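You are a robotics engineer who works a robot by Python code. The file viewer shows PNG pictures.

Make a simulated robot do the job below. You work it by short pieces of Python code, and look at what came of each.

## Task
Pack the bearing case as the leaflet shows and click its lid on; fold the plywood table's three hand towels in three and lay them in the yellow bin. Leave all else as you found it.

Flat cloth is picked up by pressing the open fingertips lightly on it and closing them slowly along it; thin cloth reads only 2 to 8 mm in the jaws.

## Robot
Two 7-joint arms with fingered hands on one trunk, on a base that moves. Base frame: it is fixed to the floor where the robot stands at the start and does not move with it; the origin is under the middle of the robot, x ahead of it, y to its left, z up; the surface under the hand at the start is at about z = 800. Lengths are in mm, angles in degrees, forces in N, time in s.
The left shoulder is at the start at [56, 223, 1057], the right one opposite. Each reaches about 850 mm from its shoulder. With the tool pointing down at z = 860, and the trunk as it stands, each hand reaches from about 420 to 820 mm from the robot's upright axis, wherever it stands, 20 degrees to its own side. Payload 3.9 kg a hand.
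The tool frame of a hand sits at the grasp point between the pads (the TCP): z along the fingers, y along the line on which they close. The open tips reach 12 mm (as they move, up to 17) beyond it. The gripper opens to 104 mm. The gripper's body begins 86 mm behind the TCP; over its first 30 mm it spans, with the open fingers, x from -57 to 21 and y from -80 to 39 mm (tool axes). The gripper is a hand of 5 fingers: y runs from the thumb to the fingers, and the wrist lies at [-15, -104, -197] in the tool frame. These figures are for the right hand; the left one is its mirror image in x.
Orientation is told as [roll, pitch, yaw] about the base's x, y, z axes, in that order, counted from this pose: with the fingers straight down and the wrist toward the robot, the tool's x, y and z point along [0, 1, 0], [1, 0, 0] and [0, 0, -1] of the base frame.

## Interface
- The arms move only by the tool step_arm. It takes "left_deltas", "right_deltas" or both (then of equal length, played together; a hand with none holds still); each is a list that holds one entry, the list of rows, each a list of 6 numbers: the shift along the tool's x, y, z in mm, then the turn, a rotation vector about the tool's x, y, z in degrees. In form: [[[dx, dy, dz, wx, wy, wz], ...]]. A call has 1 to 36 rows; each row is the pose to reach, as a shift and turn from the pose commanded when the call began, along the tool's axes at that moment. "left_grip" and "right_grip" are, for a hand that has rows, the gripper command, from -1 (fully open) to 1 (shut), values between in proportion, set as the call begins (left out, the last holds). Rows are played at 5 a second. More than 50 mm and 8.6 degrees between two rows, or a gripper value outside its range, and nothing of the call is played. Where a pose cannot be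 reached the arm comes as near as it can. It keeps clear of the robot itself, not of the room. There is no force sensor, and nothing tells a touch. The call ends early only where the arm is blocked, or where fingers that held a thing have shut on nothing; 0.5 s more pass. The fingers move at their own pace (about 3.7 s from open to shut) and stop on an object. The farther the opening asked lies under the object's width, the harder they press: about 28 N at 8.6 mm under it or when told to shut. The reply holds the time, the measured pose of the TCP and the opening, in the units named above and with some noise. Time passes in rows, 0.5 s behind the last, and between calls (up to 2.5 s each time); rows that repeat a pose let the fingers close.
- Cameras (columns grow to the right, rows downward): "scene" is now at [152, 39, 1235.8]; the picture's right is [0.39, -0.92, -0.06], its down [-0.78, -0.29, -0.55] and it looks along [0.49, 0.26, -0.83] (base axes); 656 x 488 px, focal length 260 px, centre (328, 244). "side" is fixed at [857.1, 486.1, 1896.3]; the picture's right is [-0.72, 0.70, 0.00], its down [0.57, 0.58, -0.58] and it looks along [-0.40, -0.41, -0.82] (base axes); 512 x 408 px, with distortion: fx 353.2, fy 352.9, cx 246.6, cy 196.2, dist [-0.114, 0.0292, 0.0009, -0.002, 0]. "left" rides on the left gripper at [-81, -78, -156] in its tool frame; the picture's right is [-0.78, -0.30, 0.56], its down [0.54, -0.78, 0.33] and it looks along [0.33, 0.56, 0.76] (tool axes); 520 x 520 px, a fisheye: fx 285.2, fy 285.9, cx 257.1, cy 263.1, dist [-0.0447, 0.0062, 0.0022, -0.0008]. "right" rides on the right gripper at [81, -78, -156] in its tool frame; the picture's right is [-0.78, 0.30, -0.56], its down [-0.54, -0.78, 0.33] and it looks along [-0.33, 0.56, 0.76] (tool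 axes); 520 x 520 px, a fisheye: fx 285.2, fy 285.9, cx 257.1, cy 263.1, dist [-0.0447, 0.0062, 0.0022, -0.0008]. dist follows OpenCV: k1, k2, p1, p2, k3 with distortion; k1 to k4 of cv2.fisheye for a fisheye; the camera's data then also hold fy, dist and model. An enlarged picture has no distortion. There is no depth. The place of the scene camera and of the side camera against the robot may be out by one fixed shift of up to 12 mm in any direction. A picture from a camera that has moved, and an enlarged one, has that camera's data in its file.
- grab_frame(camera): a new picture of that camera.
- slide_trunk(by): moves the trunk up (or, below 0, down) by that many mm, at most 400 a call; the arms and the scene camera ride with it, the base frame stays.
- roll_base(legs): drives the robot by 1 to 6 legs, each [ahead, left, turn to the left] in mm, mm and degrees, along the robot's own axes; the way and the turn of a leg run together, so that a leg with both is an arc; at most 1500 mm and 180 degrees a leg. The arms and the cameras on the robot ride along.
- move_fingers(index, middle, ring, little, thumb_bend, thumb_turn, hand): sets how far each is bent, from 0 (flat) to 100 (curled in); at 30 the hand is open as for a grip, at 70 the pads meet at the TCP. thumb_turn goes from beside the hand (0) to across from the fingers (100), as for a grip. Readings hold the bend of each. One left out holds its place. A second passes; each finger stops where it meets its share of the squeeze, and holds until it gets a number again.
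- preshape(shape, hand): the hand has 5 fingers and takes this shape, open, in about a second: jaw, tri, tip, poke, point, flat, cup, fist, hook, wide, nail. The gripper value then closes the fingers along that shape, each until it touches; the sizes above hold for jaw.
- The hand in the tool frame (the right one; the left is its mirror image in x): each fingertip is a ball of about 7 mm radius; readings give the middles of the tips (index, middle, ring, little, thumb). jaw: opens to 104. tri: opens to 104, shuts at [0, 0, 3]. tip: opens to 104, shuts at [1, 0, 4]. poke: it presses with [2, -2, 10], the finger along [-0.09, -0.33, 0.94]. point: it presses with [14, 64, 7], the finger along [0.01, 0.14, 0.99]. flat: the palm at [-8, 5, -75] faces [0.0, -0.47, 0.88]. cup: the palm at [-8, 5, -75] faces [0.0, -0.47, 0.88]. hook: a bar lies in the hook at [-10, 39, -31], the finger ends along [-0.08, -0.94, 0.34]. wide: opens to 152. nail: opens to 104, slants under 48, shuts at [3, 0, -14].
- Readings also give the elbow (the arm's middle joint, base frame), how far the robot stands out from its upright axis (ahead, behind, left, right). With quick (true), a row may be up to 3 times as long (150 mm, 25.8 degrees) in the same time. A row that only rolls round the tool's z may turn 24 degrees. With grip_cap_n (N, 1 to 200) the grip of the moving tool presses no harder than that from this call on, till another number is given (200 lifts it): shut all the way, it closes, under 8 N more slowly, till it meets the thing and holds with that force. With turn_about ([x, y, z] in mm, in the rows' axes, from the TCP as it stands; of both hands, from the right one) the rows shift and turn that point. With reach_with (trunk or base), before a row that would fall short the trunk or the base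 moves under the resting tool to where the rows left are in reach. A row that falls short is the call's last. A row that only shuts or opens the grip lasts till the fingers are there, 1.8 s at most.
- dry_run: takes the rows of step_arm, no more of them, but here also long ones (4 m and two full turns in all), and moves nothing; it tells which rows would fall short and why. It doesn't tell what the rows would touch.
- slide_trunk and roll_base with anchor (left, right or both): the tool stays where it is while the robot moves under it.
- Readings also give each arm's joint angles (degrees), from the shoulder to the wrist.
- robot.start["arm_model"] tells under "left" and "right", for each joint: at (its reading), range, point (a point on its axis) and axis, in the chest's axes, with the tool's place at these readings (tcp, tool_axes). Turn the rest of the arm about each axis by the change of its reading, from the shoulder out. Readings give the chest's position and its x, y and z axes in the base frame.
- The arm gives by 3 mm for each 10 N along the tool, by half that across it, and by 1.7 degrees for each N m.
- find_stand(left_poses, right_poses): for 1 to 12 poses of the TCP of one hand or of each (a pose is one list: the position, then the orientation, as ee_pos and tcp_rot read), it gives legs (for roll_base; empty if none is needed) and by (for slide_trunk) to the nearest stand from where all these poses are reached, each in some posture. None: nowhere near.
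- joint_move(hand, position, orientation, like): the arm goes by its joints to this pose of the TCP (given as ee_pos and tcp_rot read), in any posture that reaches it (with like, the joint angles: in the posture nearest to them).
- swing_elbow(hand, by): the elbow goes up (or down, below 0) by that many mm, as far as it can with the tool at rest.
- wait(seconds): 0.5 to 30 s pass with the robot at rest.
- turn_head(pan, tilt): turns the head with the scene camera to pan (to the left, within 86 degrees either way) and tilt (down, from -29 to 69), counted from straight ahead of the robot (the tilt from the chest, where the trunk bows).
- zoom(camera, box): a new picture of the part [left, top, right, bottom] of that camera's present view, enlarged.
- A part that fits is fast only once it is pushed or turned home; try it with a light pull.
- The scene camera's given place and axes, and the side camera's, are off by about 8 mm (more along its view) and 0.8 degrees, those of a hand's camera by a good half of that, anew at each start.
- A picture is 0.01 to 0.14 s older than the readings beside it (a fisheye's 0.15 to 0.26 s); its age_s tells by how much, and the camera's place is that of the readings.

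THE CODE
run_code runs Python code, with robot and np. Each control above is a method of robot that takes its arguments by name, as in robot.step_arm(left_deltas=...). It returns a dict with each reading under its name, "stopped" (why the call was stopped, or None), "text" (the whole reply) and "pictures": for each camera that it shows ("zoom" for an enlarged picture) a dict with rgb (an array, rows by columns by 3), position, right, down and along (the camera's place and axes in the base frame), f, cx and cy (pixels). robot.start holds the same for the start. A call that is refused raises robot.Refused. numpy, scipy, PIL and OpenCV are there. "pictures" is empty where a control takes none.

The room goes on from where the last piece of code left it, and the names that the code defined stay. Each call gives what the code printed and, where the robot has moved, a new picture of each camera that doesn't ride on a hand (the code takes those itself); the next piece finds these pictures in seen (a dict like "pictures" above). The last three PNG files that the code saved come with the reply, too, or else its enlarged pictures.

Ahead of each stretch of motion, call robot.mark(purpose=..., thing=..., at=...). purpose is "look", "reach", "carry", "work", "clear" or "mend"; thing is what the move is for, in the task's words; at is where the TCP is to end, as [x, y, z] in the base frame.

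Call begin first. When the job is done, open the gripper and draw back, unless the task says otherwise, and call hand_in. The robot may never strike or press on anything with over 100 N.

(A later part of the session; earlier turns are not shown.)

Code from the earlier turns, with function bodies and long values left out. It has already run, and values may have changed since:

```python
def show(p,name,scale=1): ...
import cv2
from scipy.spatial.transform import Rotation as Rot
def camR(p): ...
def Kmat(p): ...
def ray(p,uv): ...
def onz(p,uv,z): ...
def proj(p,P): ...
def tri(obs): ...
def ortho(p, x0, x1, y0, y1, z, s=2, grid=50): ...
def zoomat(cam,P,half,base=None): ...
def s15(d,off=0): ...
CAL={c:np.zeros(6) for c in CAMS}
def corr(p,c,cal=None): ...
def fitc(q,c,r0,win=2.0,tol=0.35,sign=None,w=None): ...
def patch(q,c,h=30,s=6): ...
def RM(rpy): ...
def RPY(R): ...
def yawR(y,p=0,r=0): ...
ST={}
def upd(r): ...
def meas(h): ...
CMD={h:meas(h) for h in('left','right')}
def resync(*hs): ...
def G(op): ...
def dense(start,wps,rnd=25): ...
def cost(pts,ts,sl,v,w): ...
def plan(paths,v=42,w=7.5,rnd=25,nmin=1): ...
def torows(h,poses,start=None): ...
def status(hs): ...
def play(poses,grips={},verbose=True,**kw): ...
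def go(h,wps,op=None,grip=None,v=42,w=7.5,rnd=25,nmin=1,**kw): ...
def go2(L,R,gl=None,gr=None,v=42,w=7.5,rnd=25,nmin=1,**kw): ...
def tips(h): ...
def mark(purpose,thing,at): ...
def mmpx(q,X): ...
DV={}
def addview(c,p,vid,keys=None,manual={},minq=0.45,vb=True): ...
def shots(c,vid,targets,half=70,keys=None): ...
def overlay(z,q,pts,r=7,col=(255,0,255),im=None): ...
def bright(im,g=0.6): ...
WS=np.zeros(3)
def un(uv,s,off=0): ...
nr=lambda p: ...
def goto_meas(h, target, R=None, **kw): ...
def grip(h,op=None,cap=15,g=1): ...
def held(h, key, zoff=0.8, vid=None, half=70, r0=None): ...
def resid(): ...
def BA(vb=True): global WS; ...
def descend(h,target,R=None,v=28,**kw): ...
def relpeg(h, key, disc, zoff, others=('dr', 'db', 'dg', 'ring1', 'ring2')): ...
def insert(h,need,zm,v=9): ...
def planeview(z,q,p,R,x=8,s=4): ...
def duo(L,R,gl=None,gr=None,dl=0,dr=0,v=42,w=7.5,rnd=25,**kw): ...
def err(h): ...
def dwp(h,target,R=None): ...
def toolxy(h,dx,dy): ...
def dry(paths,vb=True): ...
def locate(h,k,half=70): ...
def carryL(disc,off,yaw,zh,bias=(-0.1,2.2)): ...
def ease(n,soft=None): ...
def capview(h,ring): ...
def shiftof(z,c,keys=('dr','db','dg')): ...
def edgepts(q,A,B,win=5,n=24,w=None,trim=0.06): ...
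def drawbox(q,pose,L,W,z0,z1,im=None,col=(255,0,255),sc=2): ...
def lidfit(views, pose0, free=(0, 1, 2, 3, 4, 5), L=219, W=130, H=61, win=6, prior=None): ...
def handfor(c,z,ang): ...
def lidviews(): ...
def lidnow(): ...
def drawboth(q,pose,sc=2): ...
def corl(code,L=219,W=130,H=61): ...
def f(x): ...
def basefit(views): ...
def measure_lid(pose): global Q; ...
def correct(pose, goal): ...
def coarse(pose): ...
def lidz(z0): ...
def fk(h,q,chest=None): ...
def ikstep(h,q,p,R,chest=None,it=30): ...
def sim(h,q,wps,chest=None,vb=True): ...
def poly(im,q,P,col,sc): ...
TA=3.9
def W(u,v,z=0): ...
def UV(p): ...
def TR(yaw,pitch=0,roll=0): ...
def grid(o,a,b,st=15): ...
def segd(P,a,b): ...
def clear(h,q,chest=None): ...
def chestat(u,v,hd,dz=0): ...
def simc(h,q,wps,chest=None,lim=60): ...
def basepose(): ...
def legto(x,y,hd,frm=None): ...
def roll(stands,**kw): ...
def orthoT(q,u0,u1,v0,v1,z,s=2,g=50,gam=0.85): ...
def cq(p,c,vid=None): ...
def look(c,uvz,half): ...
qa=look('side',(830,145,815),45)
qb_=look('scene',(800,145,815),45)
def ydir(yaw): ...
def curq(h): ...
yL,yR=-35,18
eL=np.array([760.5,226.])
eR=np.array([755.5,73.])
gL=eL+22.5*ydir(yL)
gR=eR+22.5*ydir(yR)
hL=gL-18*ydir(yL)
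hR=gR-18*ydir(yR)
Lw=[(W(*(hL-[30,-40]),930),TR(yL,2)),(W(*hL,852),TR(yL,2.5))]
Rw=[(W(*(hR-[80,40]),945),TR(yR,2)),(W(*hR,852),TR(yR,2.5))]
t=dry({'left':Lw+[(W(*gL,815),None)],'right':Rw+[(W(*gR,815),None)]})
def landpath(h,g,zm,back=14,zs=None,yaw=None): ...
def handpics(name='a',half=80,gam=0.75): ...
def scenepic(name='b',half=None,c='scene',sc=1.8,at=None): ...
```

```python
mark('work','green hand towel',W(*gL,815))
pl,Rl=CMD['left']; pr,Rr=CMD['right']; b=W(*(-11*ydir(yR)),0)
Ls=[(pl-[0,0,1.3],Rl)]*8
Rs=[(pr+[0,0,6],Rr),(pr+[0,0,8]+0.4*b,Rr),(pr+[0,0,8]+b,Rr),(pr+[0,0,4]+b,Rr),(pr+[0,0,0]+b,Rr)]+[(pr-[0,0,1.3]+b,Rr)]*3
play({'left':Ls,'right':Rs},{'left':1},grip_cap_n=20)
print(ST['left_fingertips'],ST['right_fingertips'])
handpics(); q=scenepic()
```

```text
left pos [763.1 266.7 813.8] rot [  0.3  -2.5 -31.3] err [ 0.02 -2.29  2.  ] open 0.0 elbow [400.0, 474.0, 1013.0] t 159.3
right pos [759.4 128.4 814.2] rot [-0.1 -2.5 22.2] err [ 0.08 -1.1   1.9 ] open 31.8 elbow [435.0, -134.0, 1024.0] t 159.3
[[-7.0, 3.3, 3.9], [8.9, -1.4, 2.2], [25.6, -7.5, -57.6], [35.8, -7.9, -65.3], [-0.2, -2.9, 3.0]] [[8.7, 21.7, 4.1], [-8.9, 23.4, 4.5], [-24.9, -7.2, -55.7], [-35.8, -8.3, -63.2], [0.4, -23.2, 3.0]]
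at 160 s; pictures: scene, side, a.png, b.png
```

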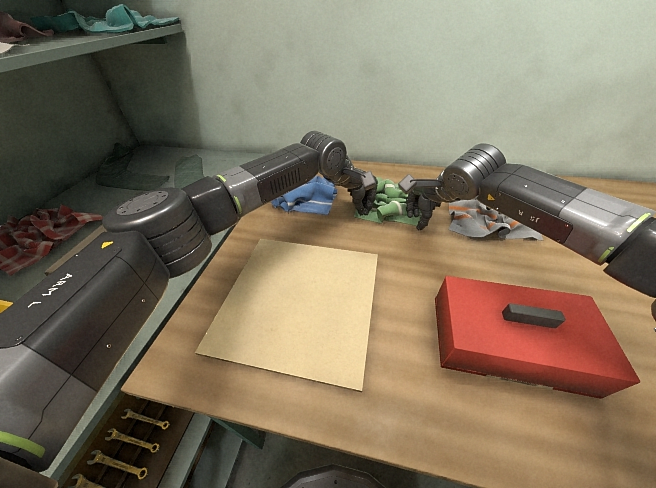

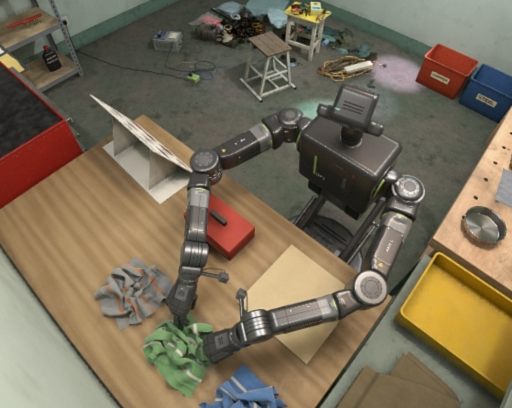

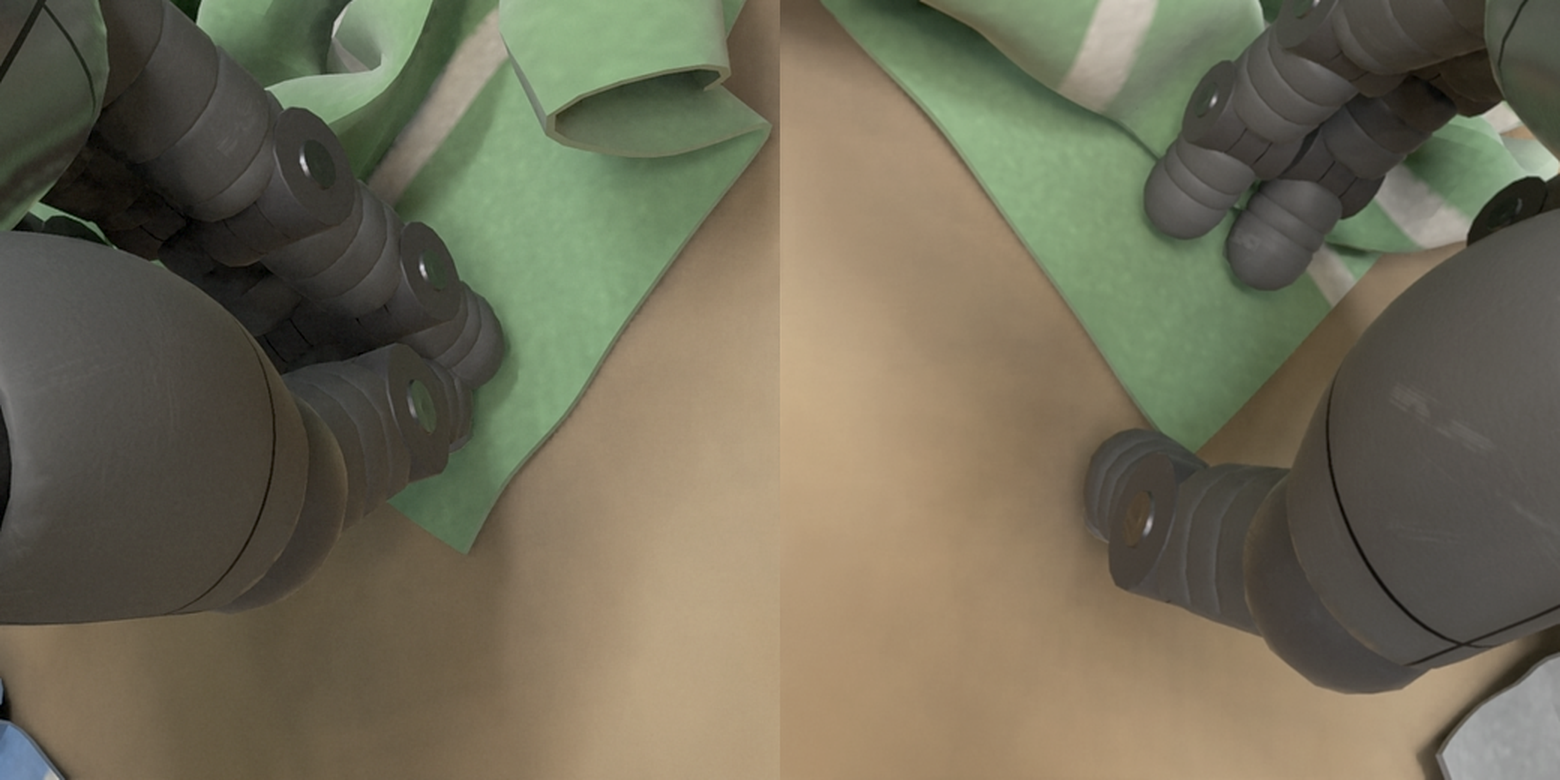

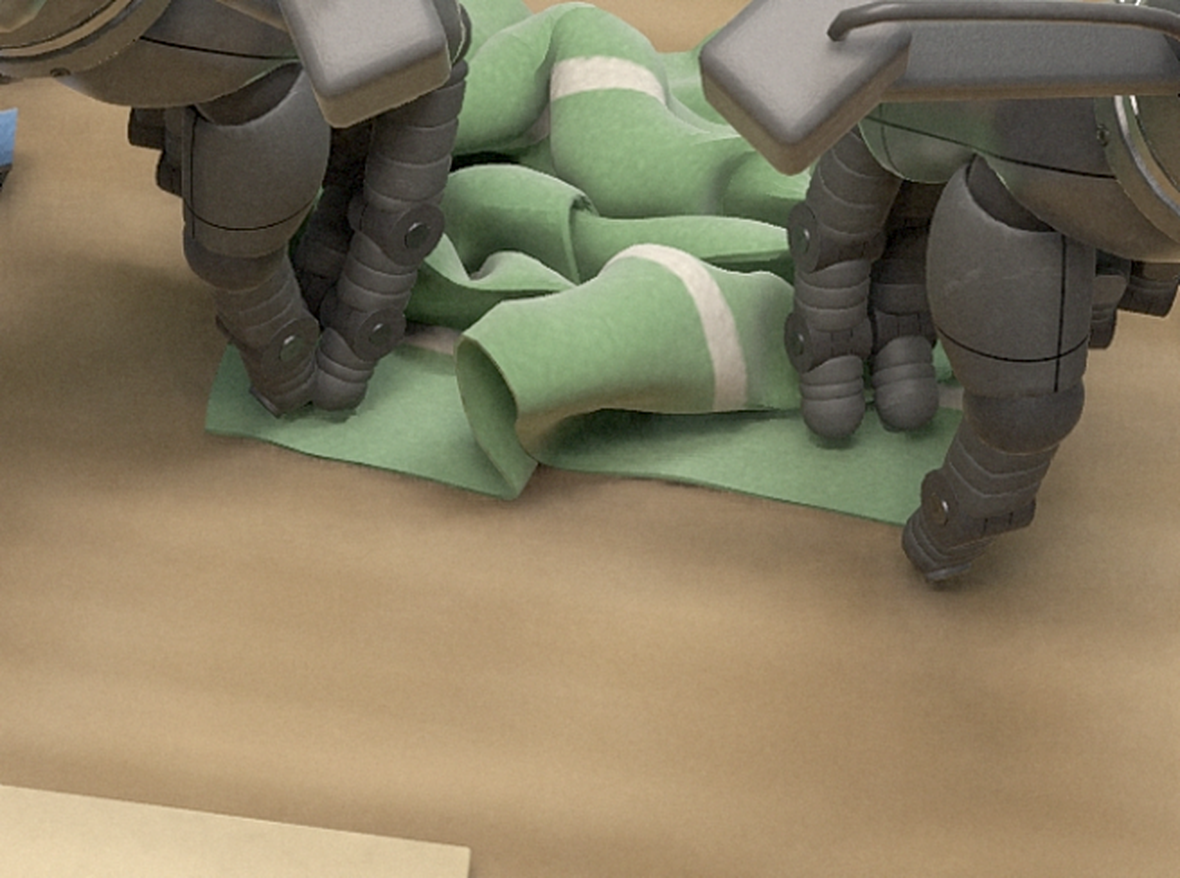

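```python
cl=(759.5,234.5,807)
qs_=[look('left',cl,30),look('right',cl,25),look('scene',cl,14),look('side',cl,12)]
ims=[]
for q in qs_:
    im=bright(q['rgb'],0.6).copy()
    for z,col in[(807,(255,0,255))]: u,v=proj(q,W(*cl)); cv2.drawMarker(im,(int(u),int(v)),col,0,10,1)
    ims.append(np.pad(im,((0,520-im.shape[0]),(0,0),(0,0)))[:,:660])
show(np.hstack(ims[:2]),'a',1.4); show(np.hstack(ims[2:]),'b',1.3)
print(UV(tips('left')),UV(tips('right')),ST['chest position'],ST['chest axes'])
```

```text
[[778.28 206.48 810.01]
 [783.54 222.21 811.59]
 [785.87 240.62 871.15]
 [791.13 249.35 878.88]
 [777.11 215.62 810.68]] [[784.4   91.57 811.04]
 [791.55  75.4  810.74]
 [765.02  49.88 869.58]
 [767.09  39.1  877.04]
 [744.37  69.59 810.19]] [66.0, 160.1, 1060.9] [[0.9842, 0.0665, -0.1643], [-0.0674, 0.9977, 0.0001], [0.164, 0.011, 0.9864]]
at 160 s; pictures: a.png, b.png
```

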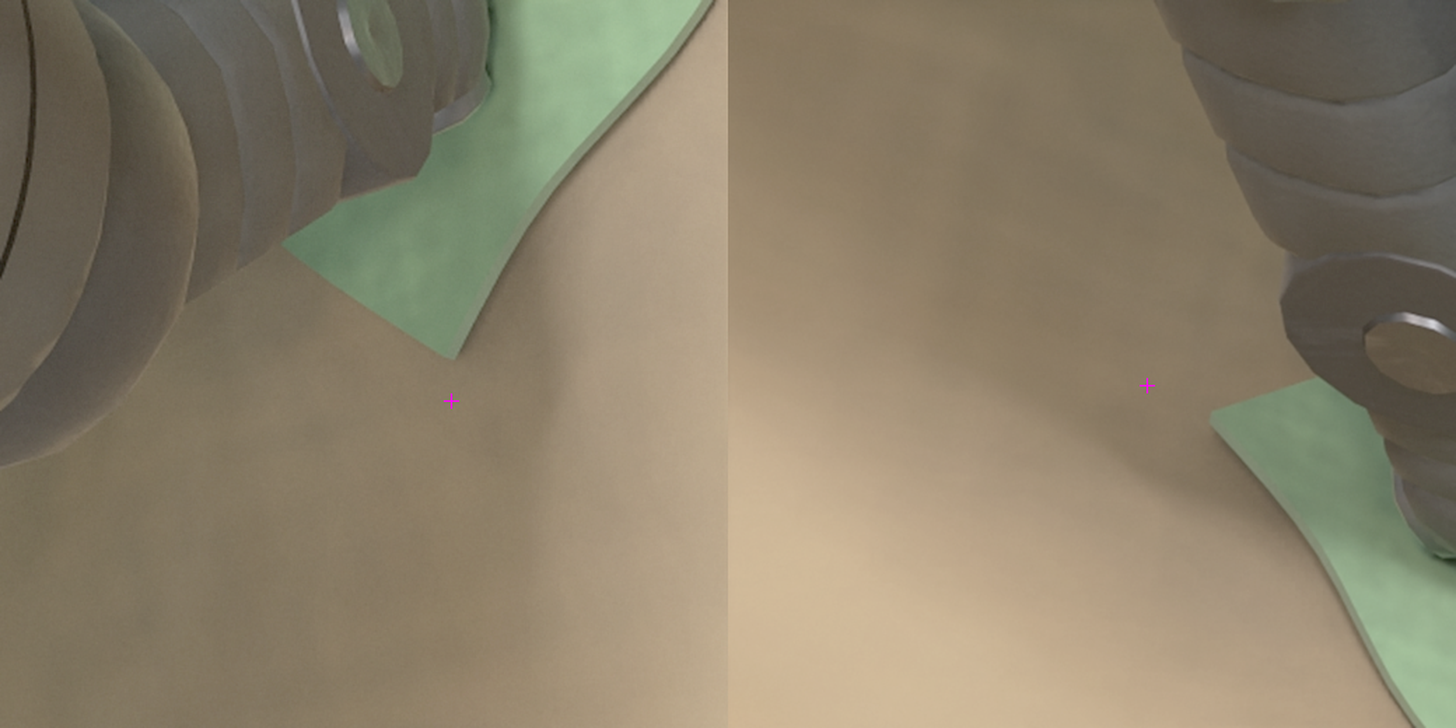

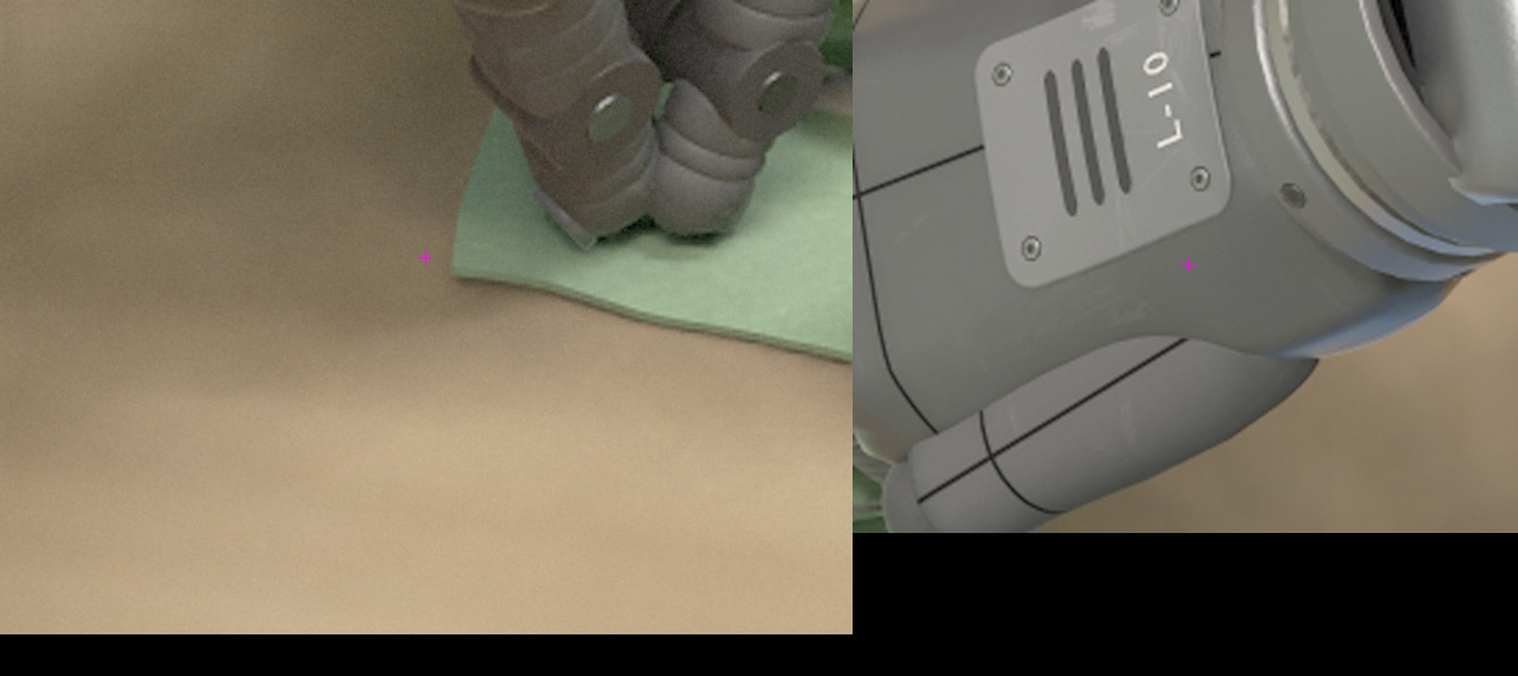

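```python
X,res=tri([(qs_[0],un((451,357),1.4)),(qs_[1],un((1212,415),1.4,728)),(qs_[2],un((453,270),1.3))]); print(UV(X),res)
X,res=tri([(qs_[0],un((451,357),1.4)),(qs_[1],un((1212,415),1.4,728))]); print(UV(X),res)
T=tips('left'); show(np.hstack([overlay({'rgb':bright(qs_[1]['rgb'],0.6)},qs_[1],T[[0,1,4]]),np.pad(overlay({'rgb':bright(qs_[2]['rgb'],0.6)},qs_[2],T[[0,1,4]]),((0,32),(0,0),(0,0)))]),'a',1.3)
qb=look('scene',(637,162,807),12); im=bright(qb['rgb'],0.8).copy()
for z in(809.3,805,803): poly(im,qb,[W(600,162,z),W(637,162,z),W(637,200,z)],(255,0,255),1)
show(im,'b')
qb=look('right',(637,162,807),25); im=bright(qb['rgb'],0.8).copy()
for z in(809.3,805): poly(im,qb,[W(600,162,z),W(637,162,z),W(637,200,z)],(255,0,255),1)
show(im,'c')
```

```text
[763.04 232.38 803.73] [0.7, 1.0, 1.3]
[763.42 233.   803.82] [0.5, 0.5]
at 160 s; pictures: a.png, b.png, c.png
```

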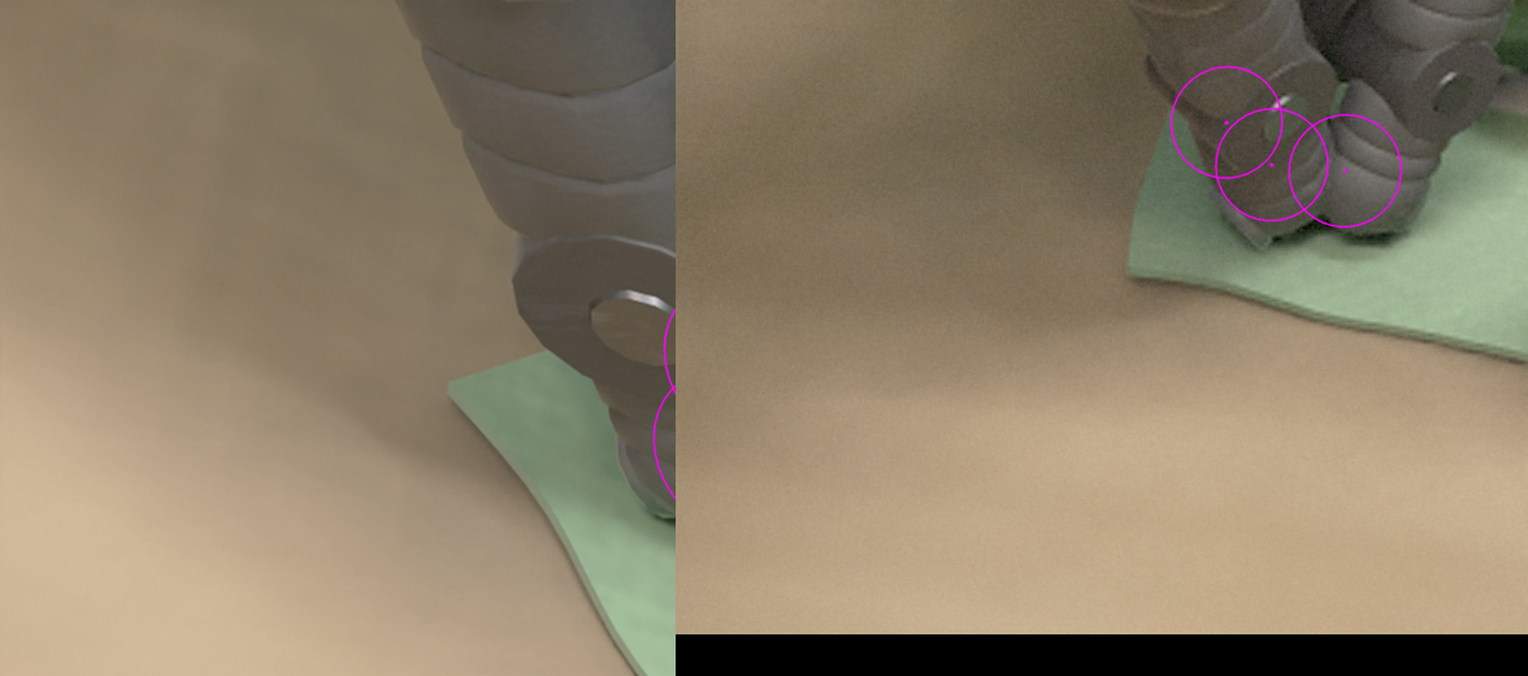

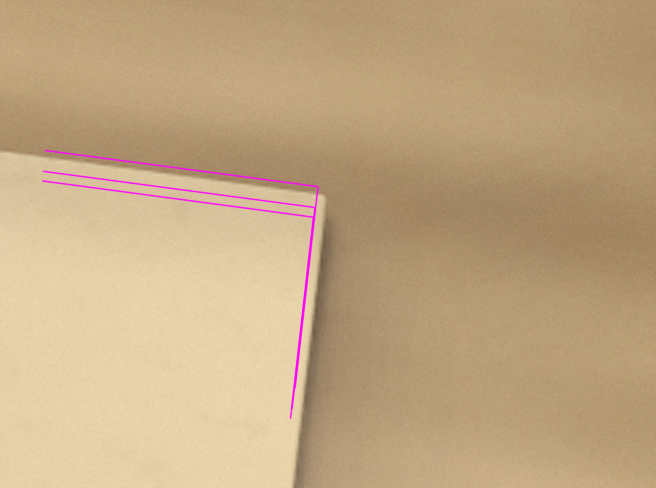

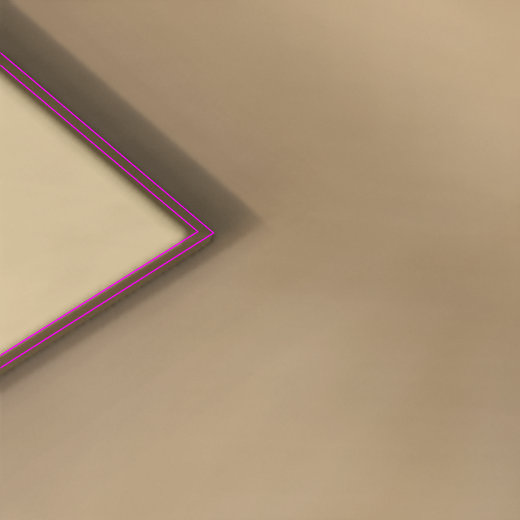

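```python
mark('mend','green hand towel',W(*gL,812))
pl,Rl=CMD['left']; pr,Rr=CMD['right']; f_=W(*(2.5*ydir(yL)),0)
Ls=[(pl+[0,0,4],Rl)]*4+[(pl+[0,0,3]+f_,Rl),(pl+[0,0,-1]+f_,Rl),(pl+[0,0,-3.8]+f_,Rl)]
Rs=[(pr,Rr)]*5+[(pr-[0,0,2],Rr),(pr-[0,0,4],Rr)]
play({'left':Ls,'right':Rs},{'left':G(32)})
mark('work','green hand towel',W(*gL,812))
play({h:[CMD[h]] for h in CMD},{'left':1,'right':1},grip_cap_n=20)
print(ST['left_fingertips'],ST['right_fingertips'])
handpics(); q=scenepic()
```

```text
left pos [765.3 265.5 813.4] rot [  0.4  -2.5 -31.3] err [ 0.07 -2.2   5.4 ] open 31.8 elbow [401.0, 468.0, 1012.0] t 162.4
right pos [759.1 128.7 813.1] rot [-0.1 -2.6 22.2] err [-0.22 -0.8   4.8 ] open 31.4 elbow [435.0, -133.0, 1023.0] t 162.4
left pos [765.6 265.8 812. ] rot [  0.4  -2.5 -31.3] err [ 0.37 -1.9   4.  ] open 0.0 elbow [401.0, 469.0, 1011.0] t 165.0
right pos [759.4 128.6 812.2] rot [-0.1 -2.6 22.2] err [ 0.08 -0.9   3.9 ] open 0.0 elbow [435.0, -133.0, 1023.0] t 165.0
[[-9.1, 0.7, 4.2], [8.9, -1.9, 3.7], [24.7, -7.4, -61.2], [35.4, -7.7, -66.4], [-0.1, 0.6, 2.8]] [[11.3, -1.5, 2.6], [-9.2, -1.0, 3.1], [-24.8, -6.4, -60.6], [-36.0, -8.1, -66.6], [0.2, -2.1, 3.1]]
at 165 s; pictures: scene, side, a.png, b.png
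```

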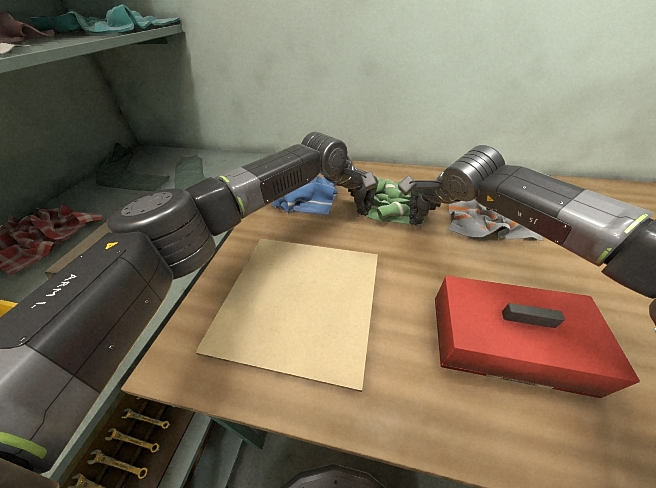

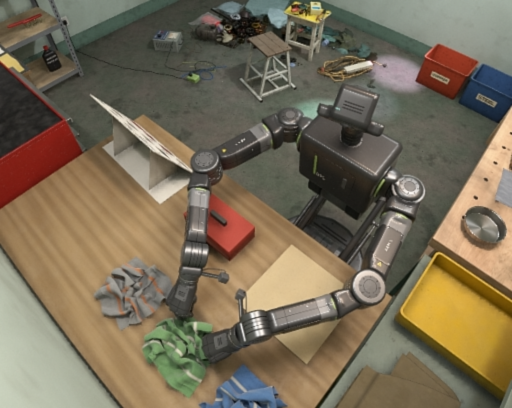

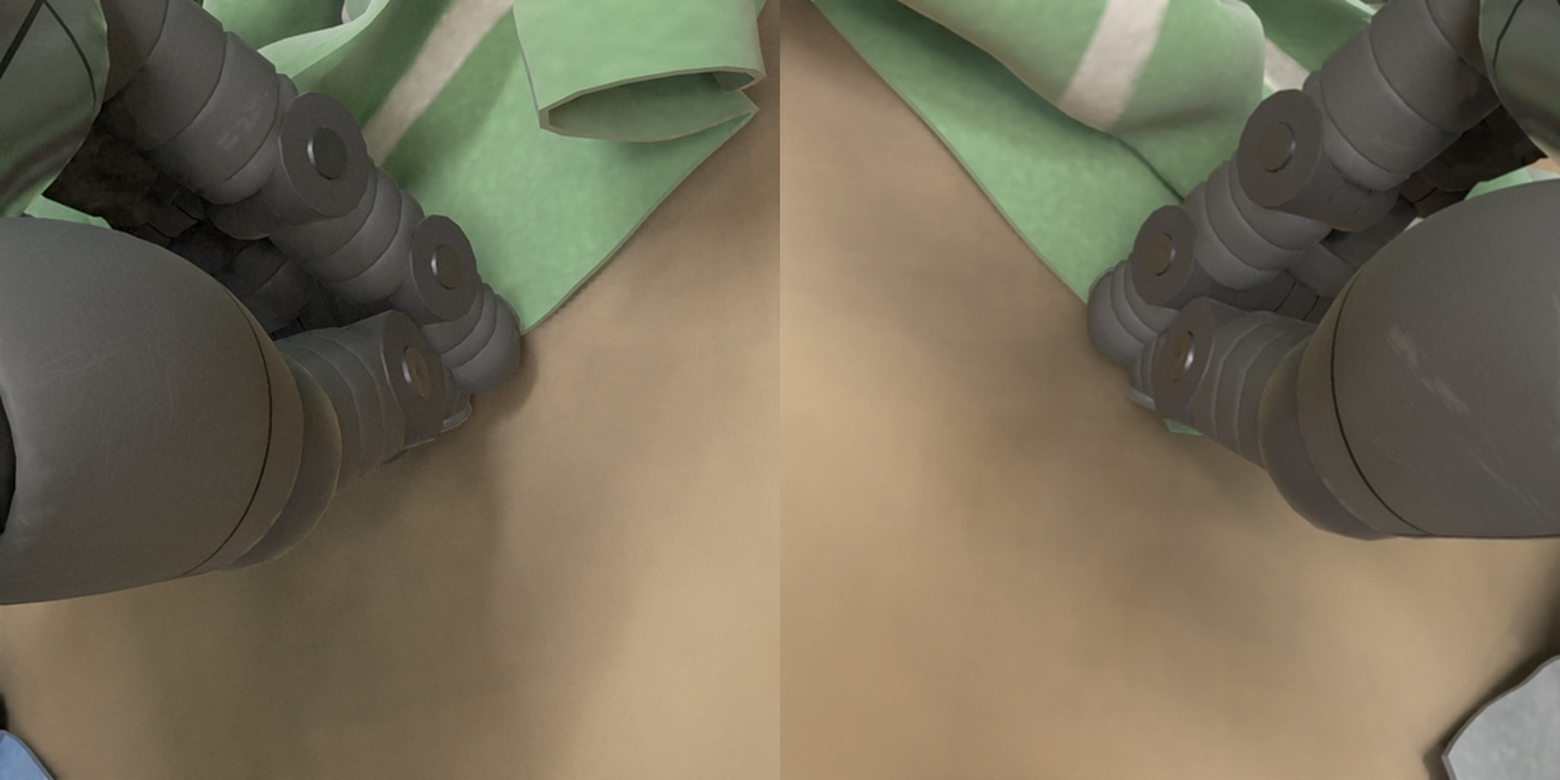

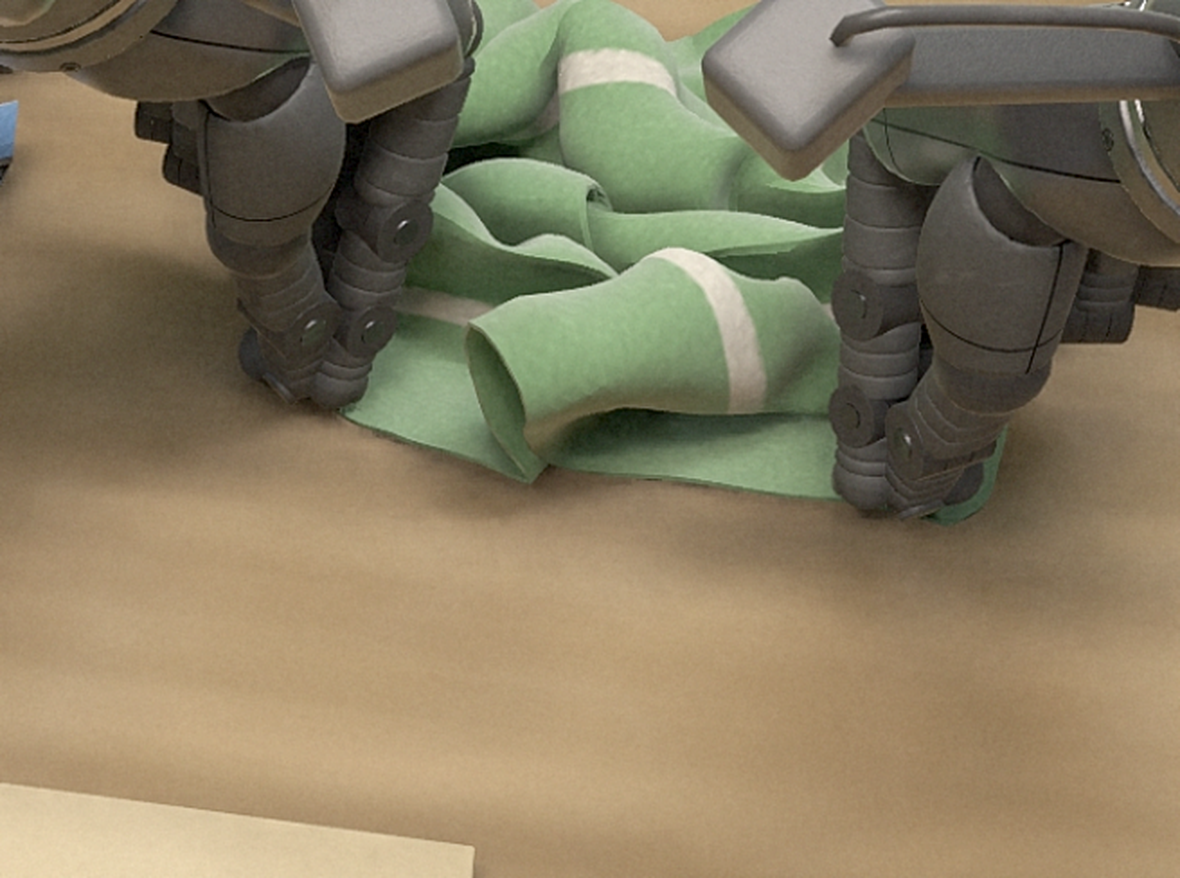

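```python
def crosspics(name='c',half=32,gam=0.6):
    a=zoomat('right',meas('left')[0]-[0,0,5],half); b=zoomat('left',meas('right')[0]-[0,0,5],half)
    show(np.hstack([bright(a['rgb'],gam),bright(b['rgb'],gam)]),name,1.5)
crosspics('a',40)
a=zoomat('scene',meas('left')[0],16); b=zoomat('scene',meas('right')[0],16); show(np.hstack([bright(a['rgb'],.55),bright(b['rgb'],.55)]),'b',1.2)
a=zoomat('side',meas('left')[0],16); b=zoomat('side',meas('right')[0],16); show(np.hstack([bright(a['rgb'],.55),bright(b['rgb'],.55)]),'c',1.4)
```

```text
at 165 s; pictures: a.png, b.png, c.png
```

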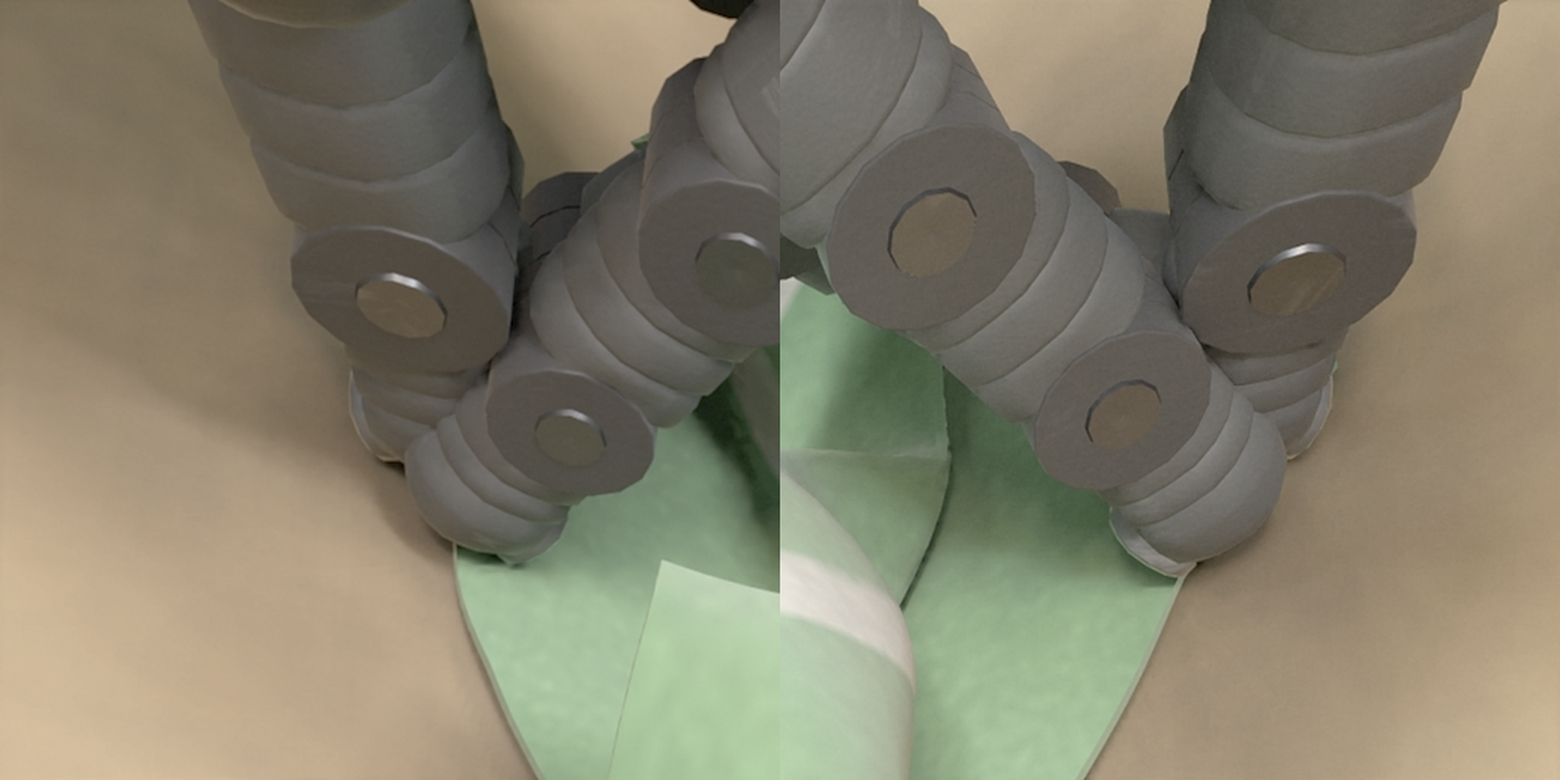

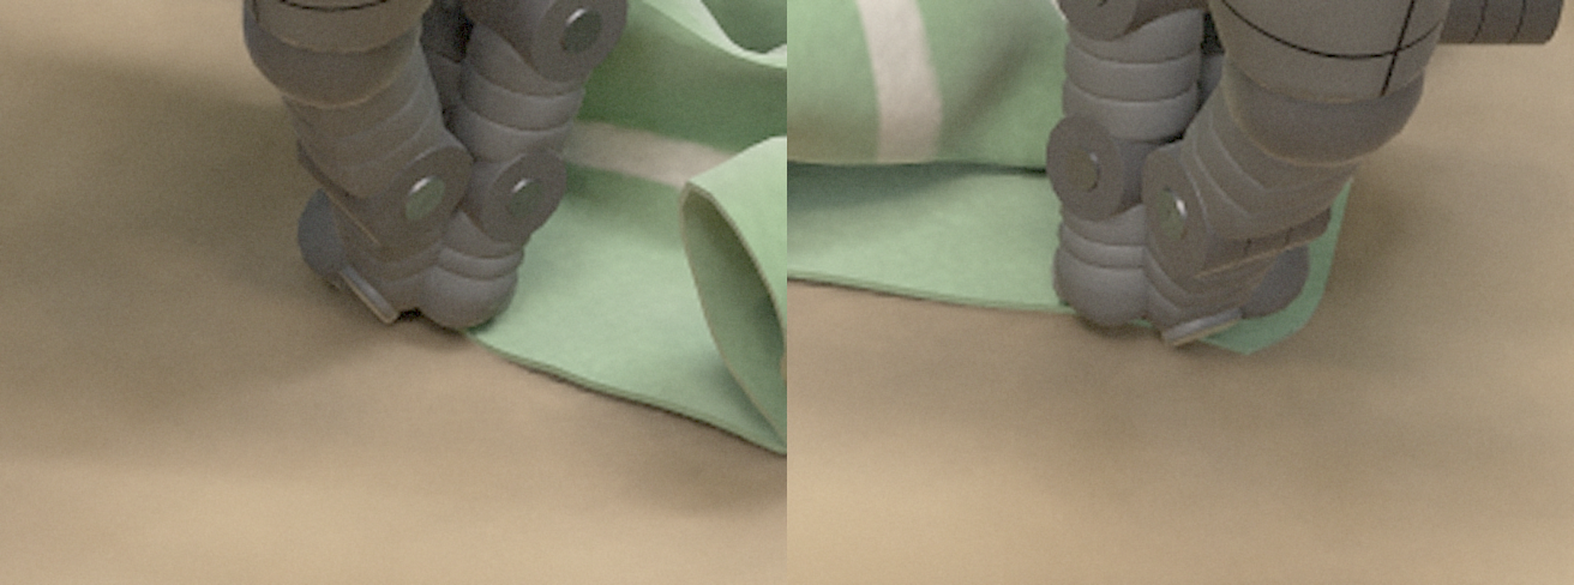

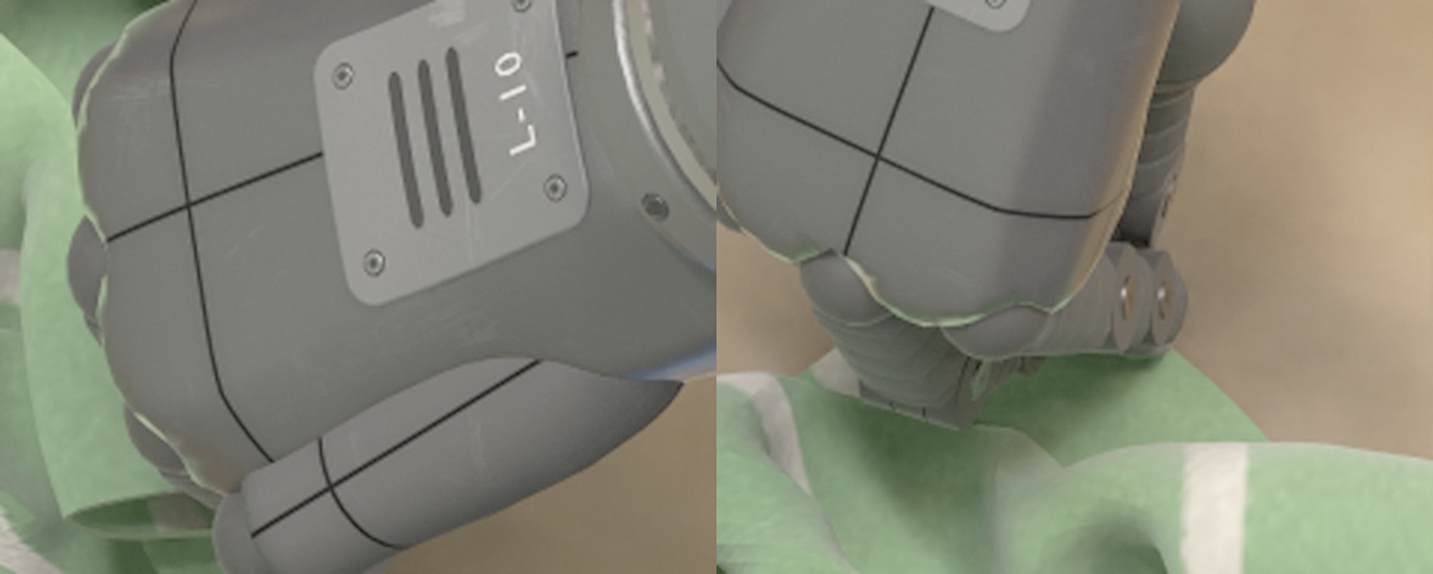

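```python
mark('work','green hand towel',W(745,62,812))
pl,Rl=CMD['left']; pr,Rr=CMD['right']
duo([(pl+W(-4,4,26),None)],[(pr+W(-20,-14,0),None)],v=5)
print(ST['left_fingertips'],ST['right_fingertips'])
crosspics('a',50); q=scenepic()
```

```text
left pos [760.7 269.2 836.7] rot [  0.3  -2.5 -31.3] err [-0.26 -2.22  2.7 ] open 0.0 elbow [399.0, 479.0, 1022.0] t 167.4
right pos [740.4 113.1 812.2] rot [-0.2 -2.6 22.2] err [ 0.09 -1.07  3.9 ] open 0.0 elbow [427.0, -161.0, 1024.0] t 167.4
[[-9.1, 3.9, 4.0], [9.7, 1.0, 3.1], [24.3, -5.8, -61.1], [35.9, -6.5, -66.1], [-1.2, -2.4, 0.2]] [[8.4, 0.0, 2.3], [-9.1, -2.2, 3.2], [-25.0, -4.0, -65.5], [-36.6, -6.5, -70.5], [0.3, -1.7, 2.7]]
at 167 s; pictures: scene, side, a.png, b.png
```

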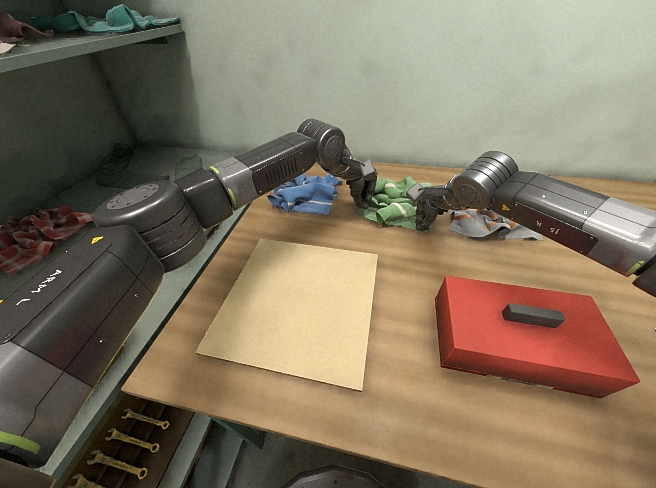

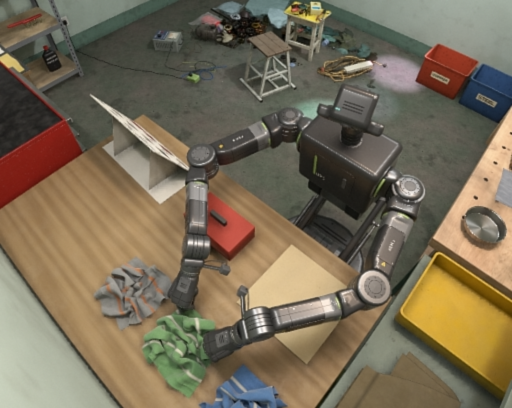

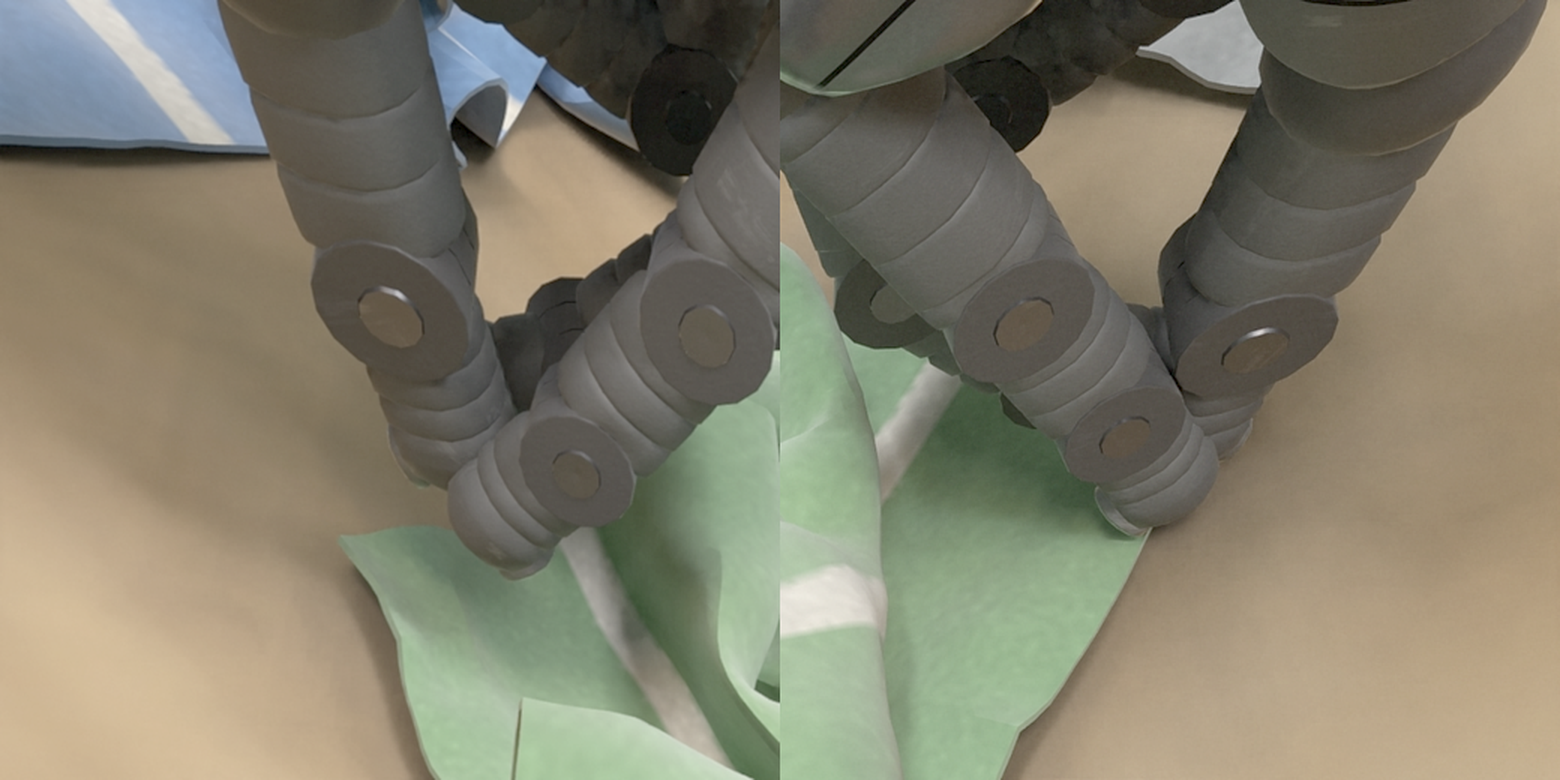

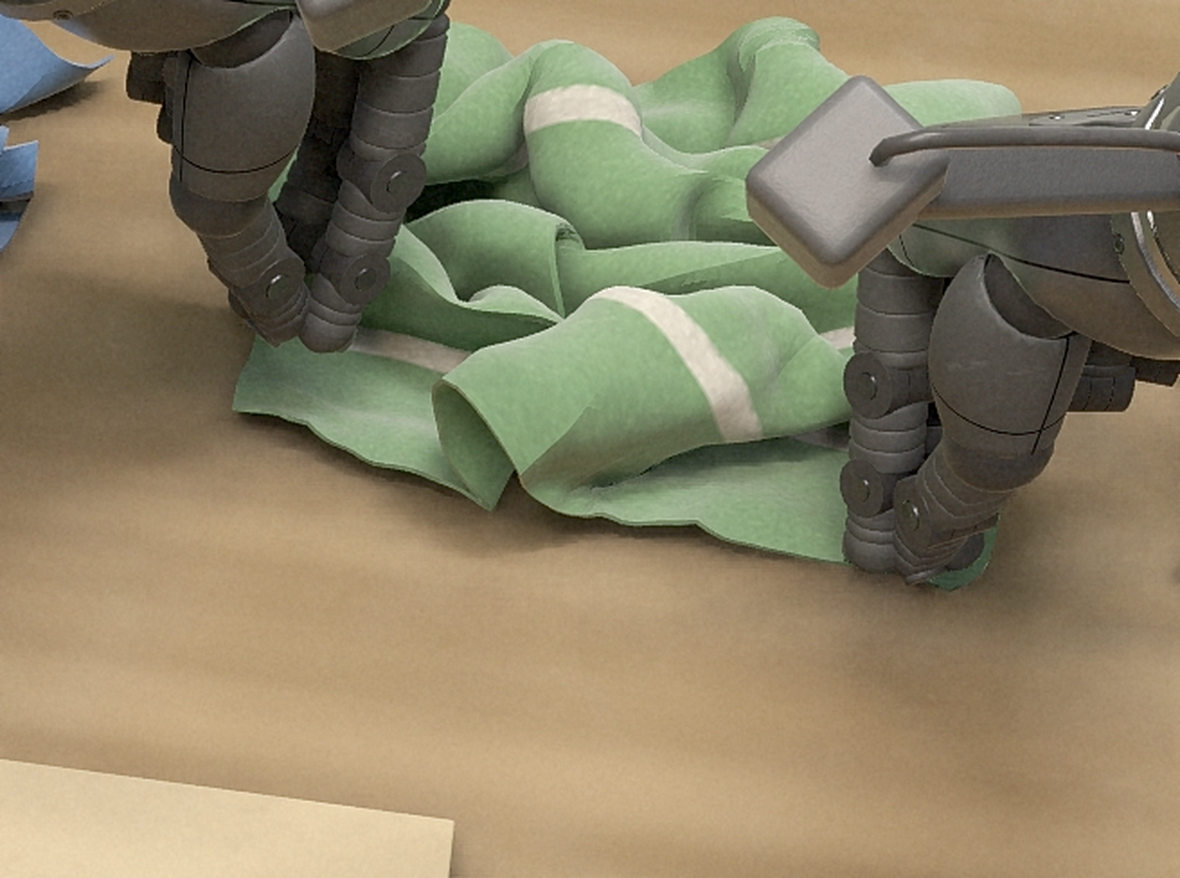

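```python
ZT=802.5
qa=look('scene',(790,145,805),50); ql=look('left',(790,200,805),110)
show(np.hstack([orthoT(qa,700,880,20,280,804.5,3,20),orthoT(ql,700,880,20,280,804.5,3,20)]),'a')
```

```text
at 167 s; pictures: a.png
```

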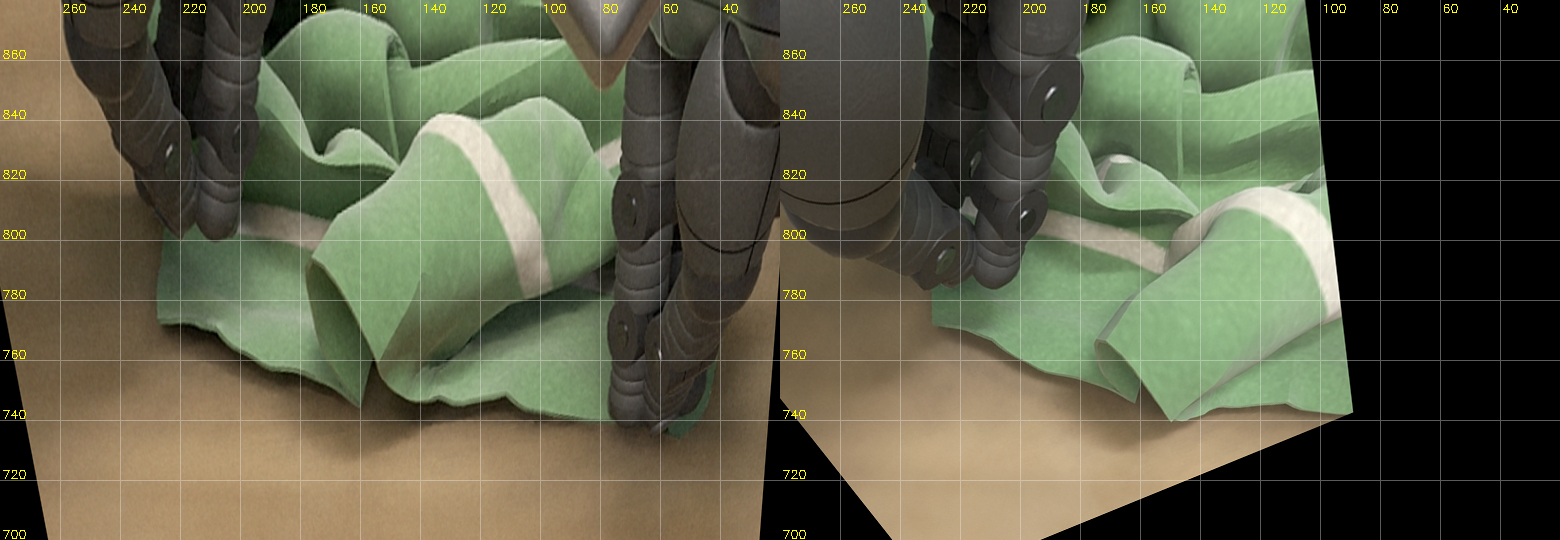

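```python
mark('work','green hand towel',W(695,35,812))
eL_=np.array([0,-2.2,0])
go('left',[(W(780,214,815)-eL_,None),(W(780,214,808)-eL_,None)],v=12,rnd=2)
duo([(W(700,262,808)-eL_,None)],[(W(692,34,808.3),None)],v=12)
qa=look('scene',(780,145,805),75); qs=look('side',(790,145,805),60)
show(np.hstack([orthoT(qa,660,960,-10,310,804.5,2.4,20),orthoT(qs,660,960,-10,310,804.5,2.4,20)]),'a'); q=scenepic()
```

```text
left pos [763.6 266.8 812.6] rot [  0.3  -2.7 -31.3] err [-0.04 -1.96  4.6 ] open 0.0 elbow [400.0, 472.0, 1013.0] t 169.1
left pos [680.4 309.3 811.9] rot [  0.2  -2.6 -31.2] err [-0.16 -1.9   3.9 ] open 0.0 elbow [353.0, 571.0, 1013.0] t 171.5
right pos [688.2  80.4 812.1] rot [-0.1 -2.7 22.2] err [ 0.11 -0.59  3.8 ] open 0.0 elbow [403.0, -216.0, 1025.0] t 171.5
at 173 s; pictures: scene, side, a.png, b.png
```

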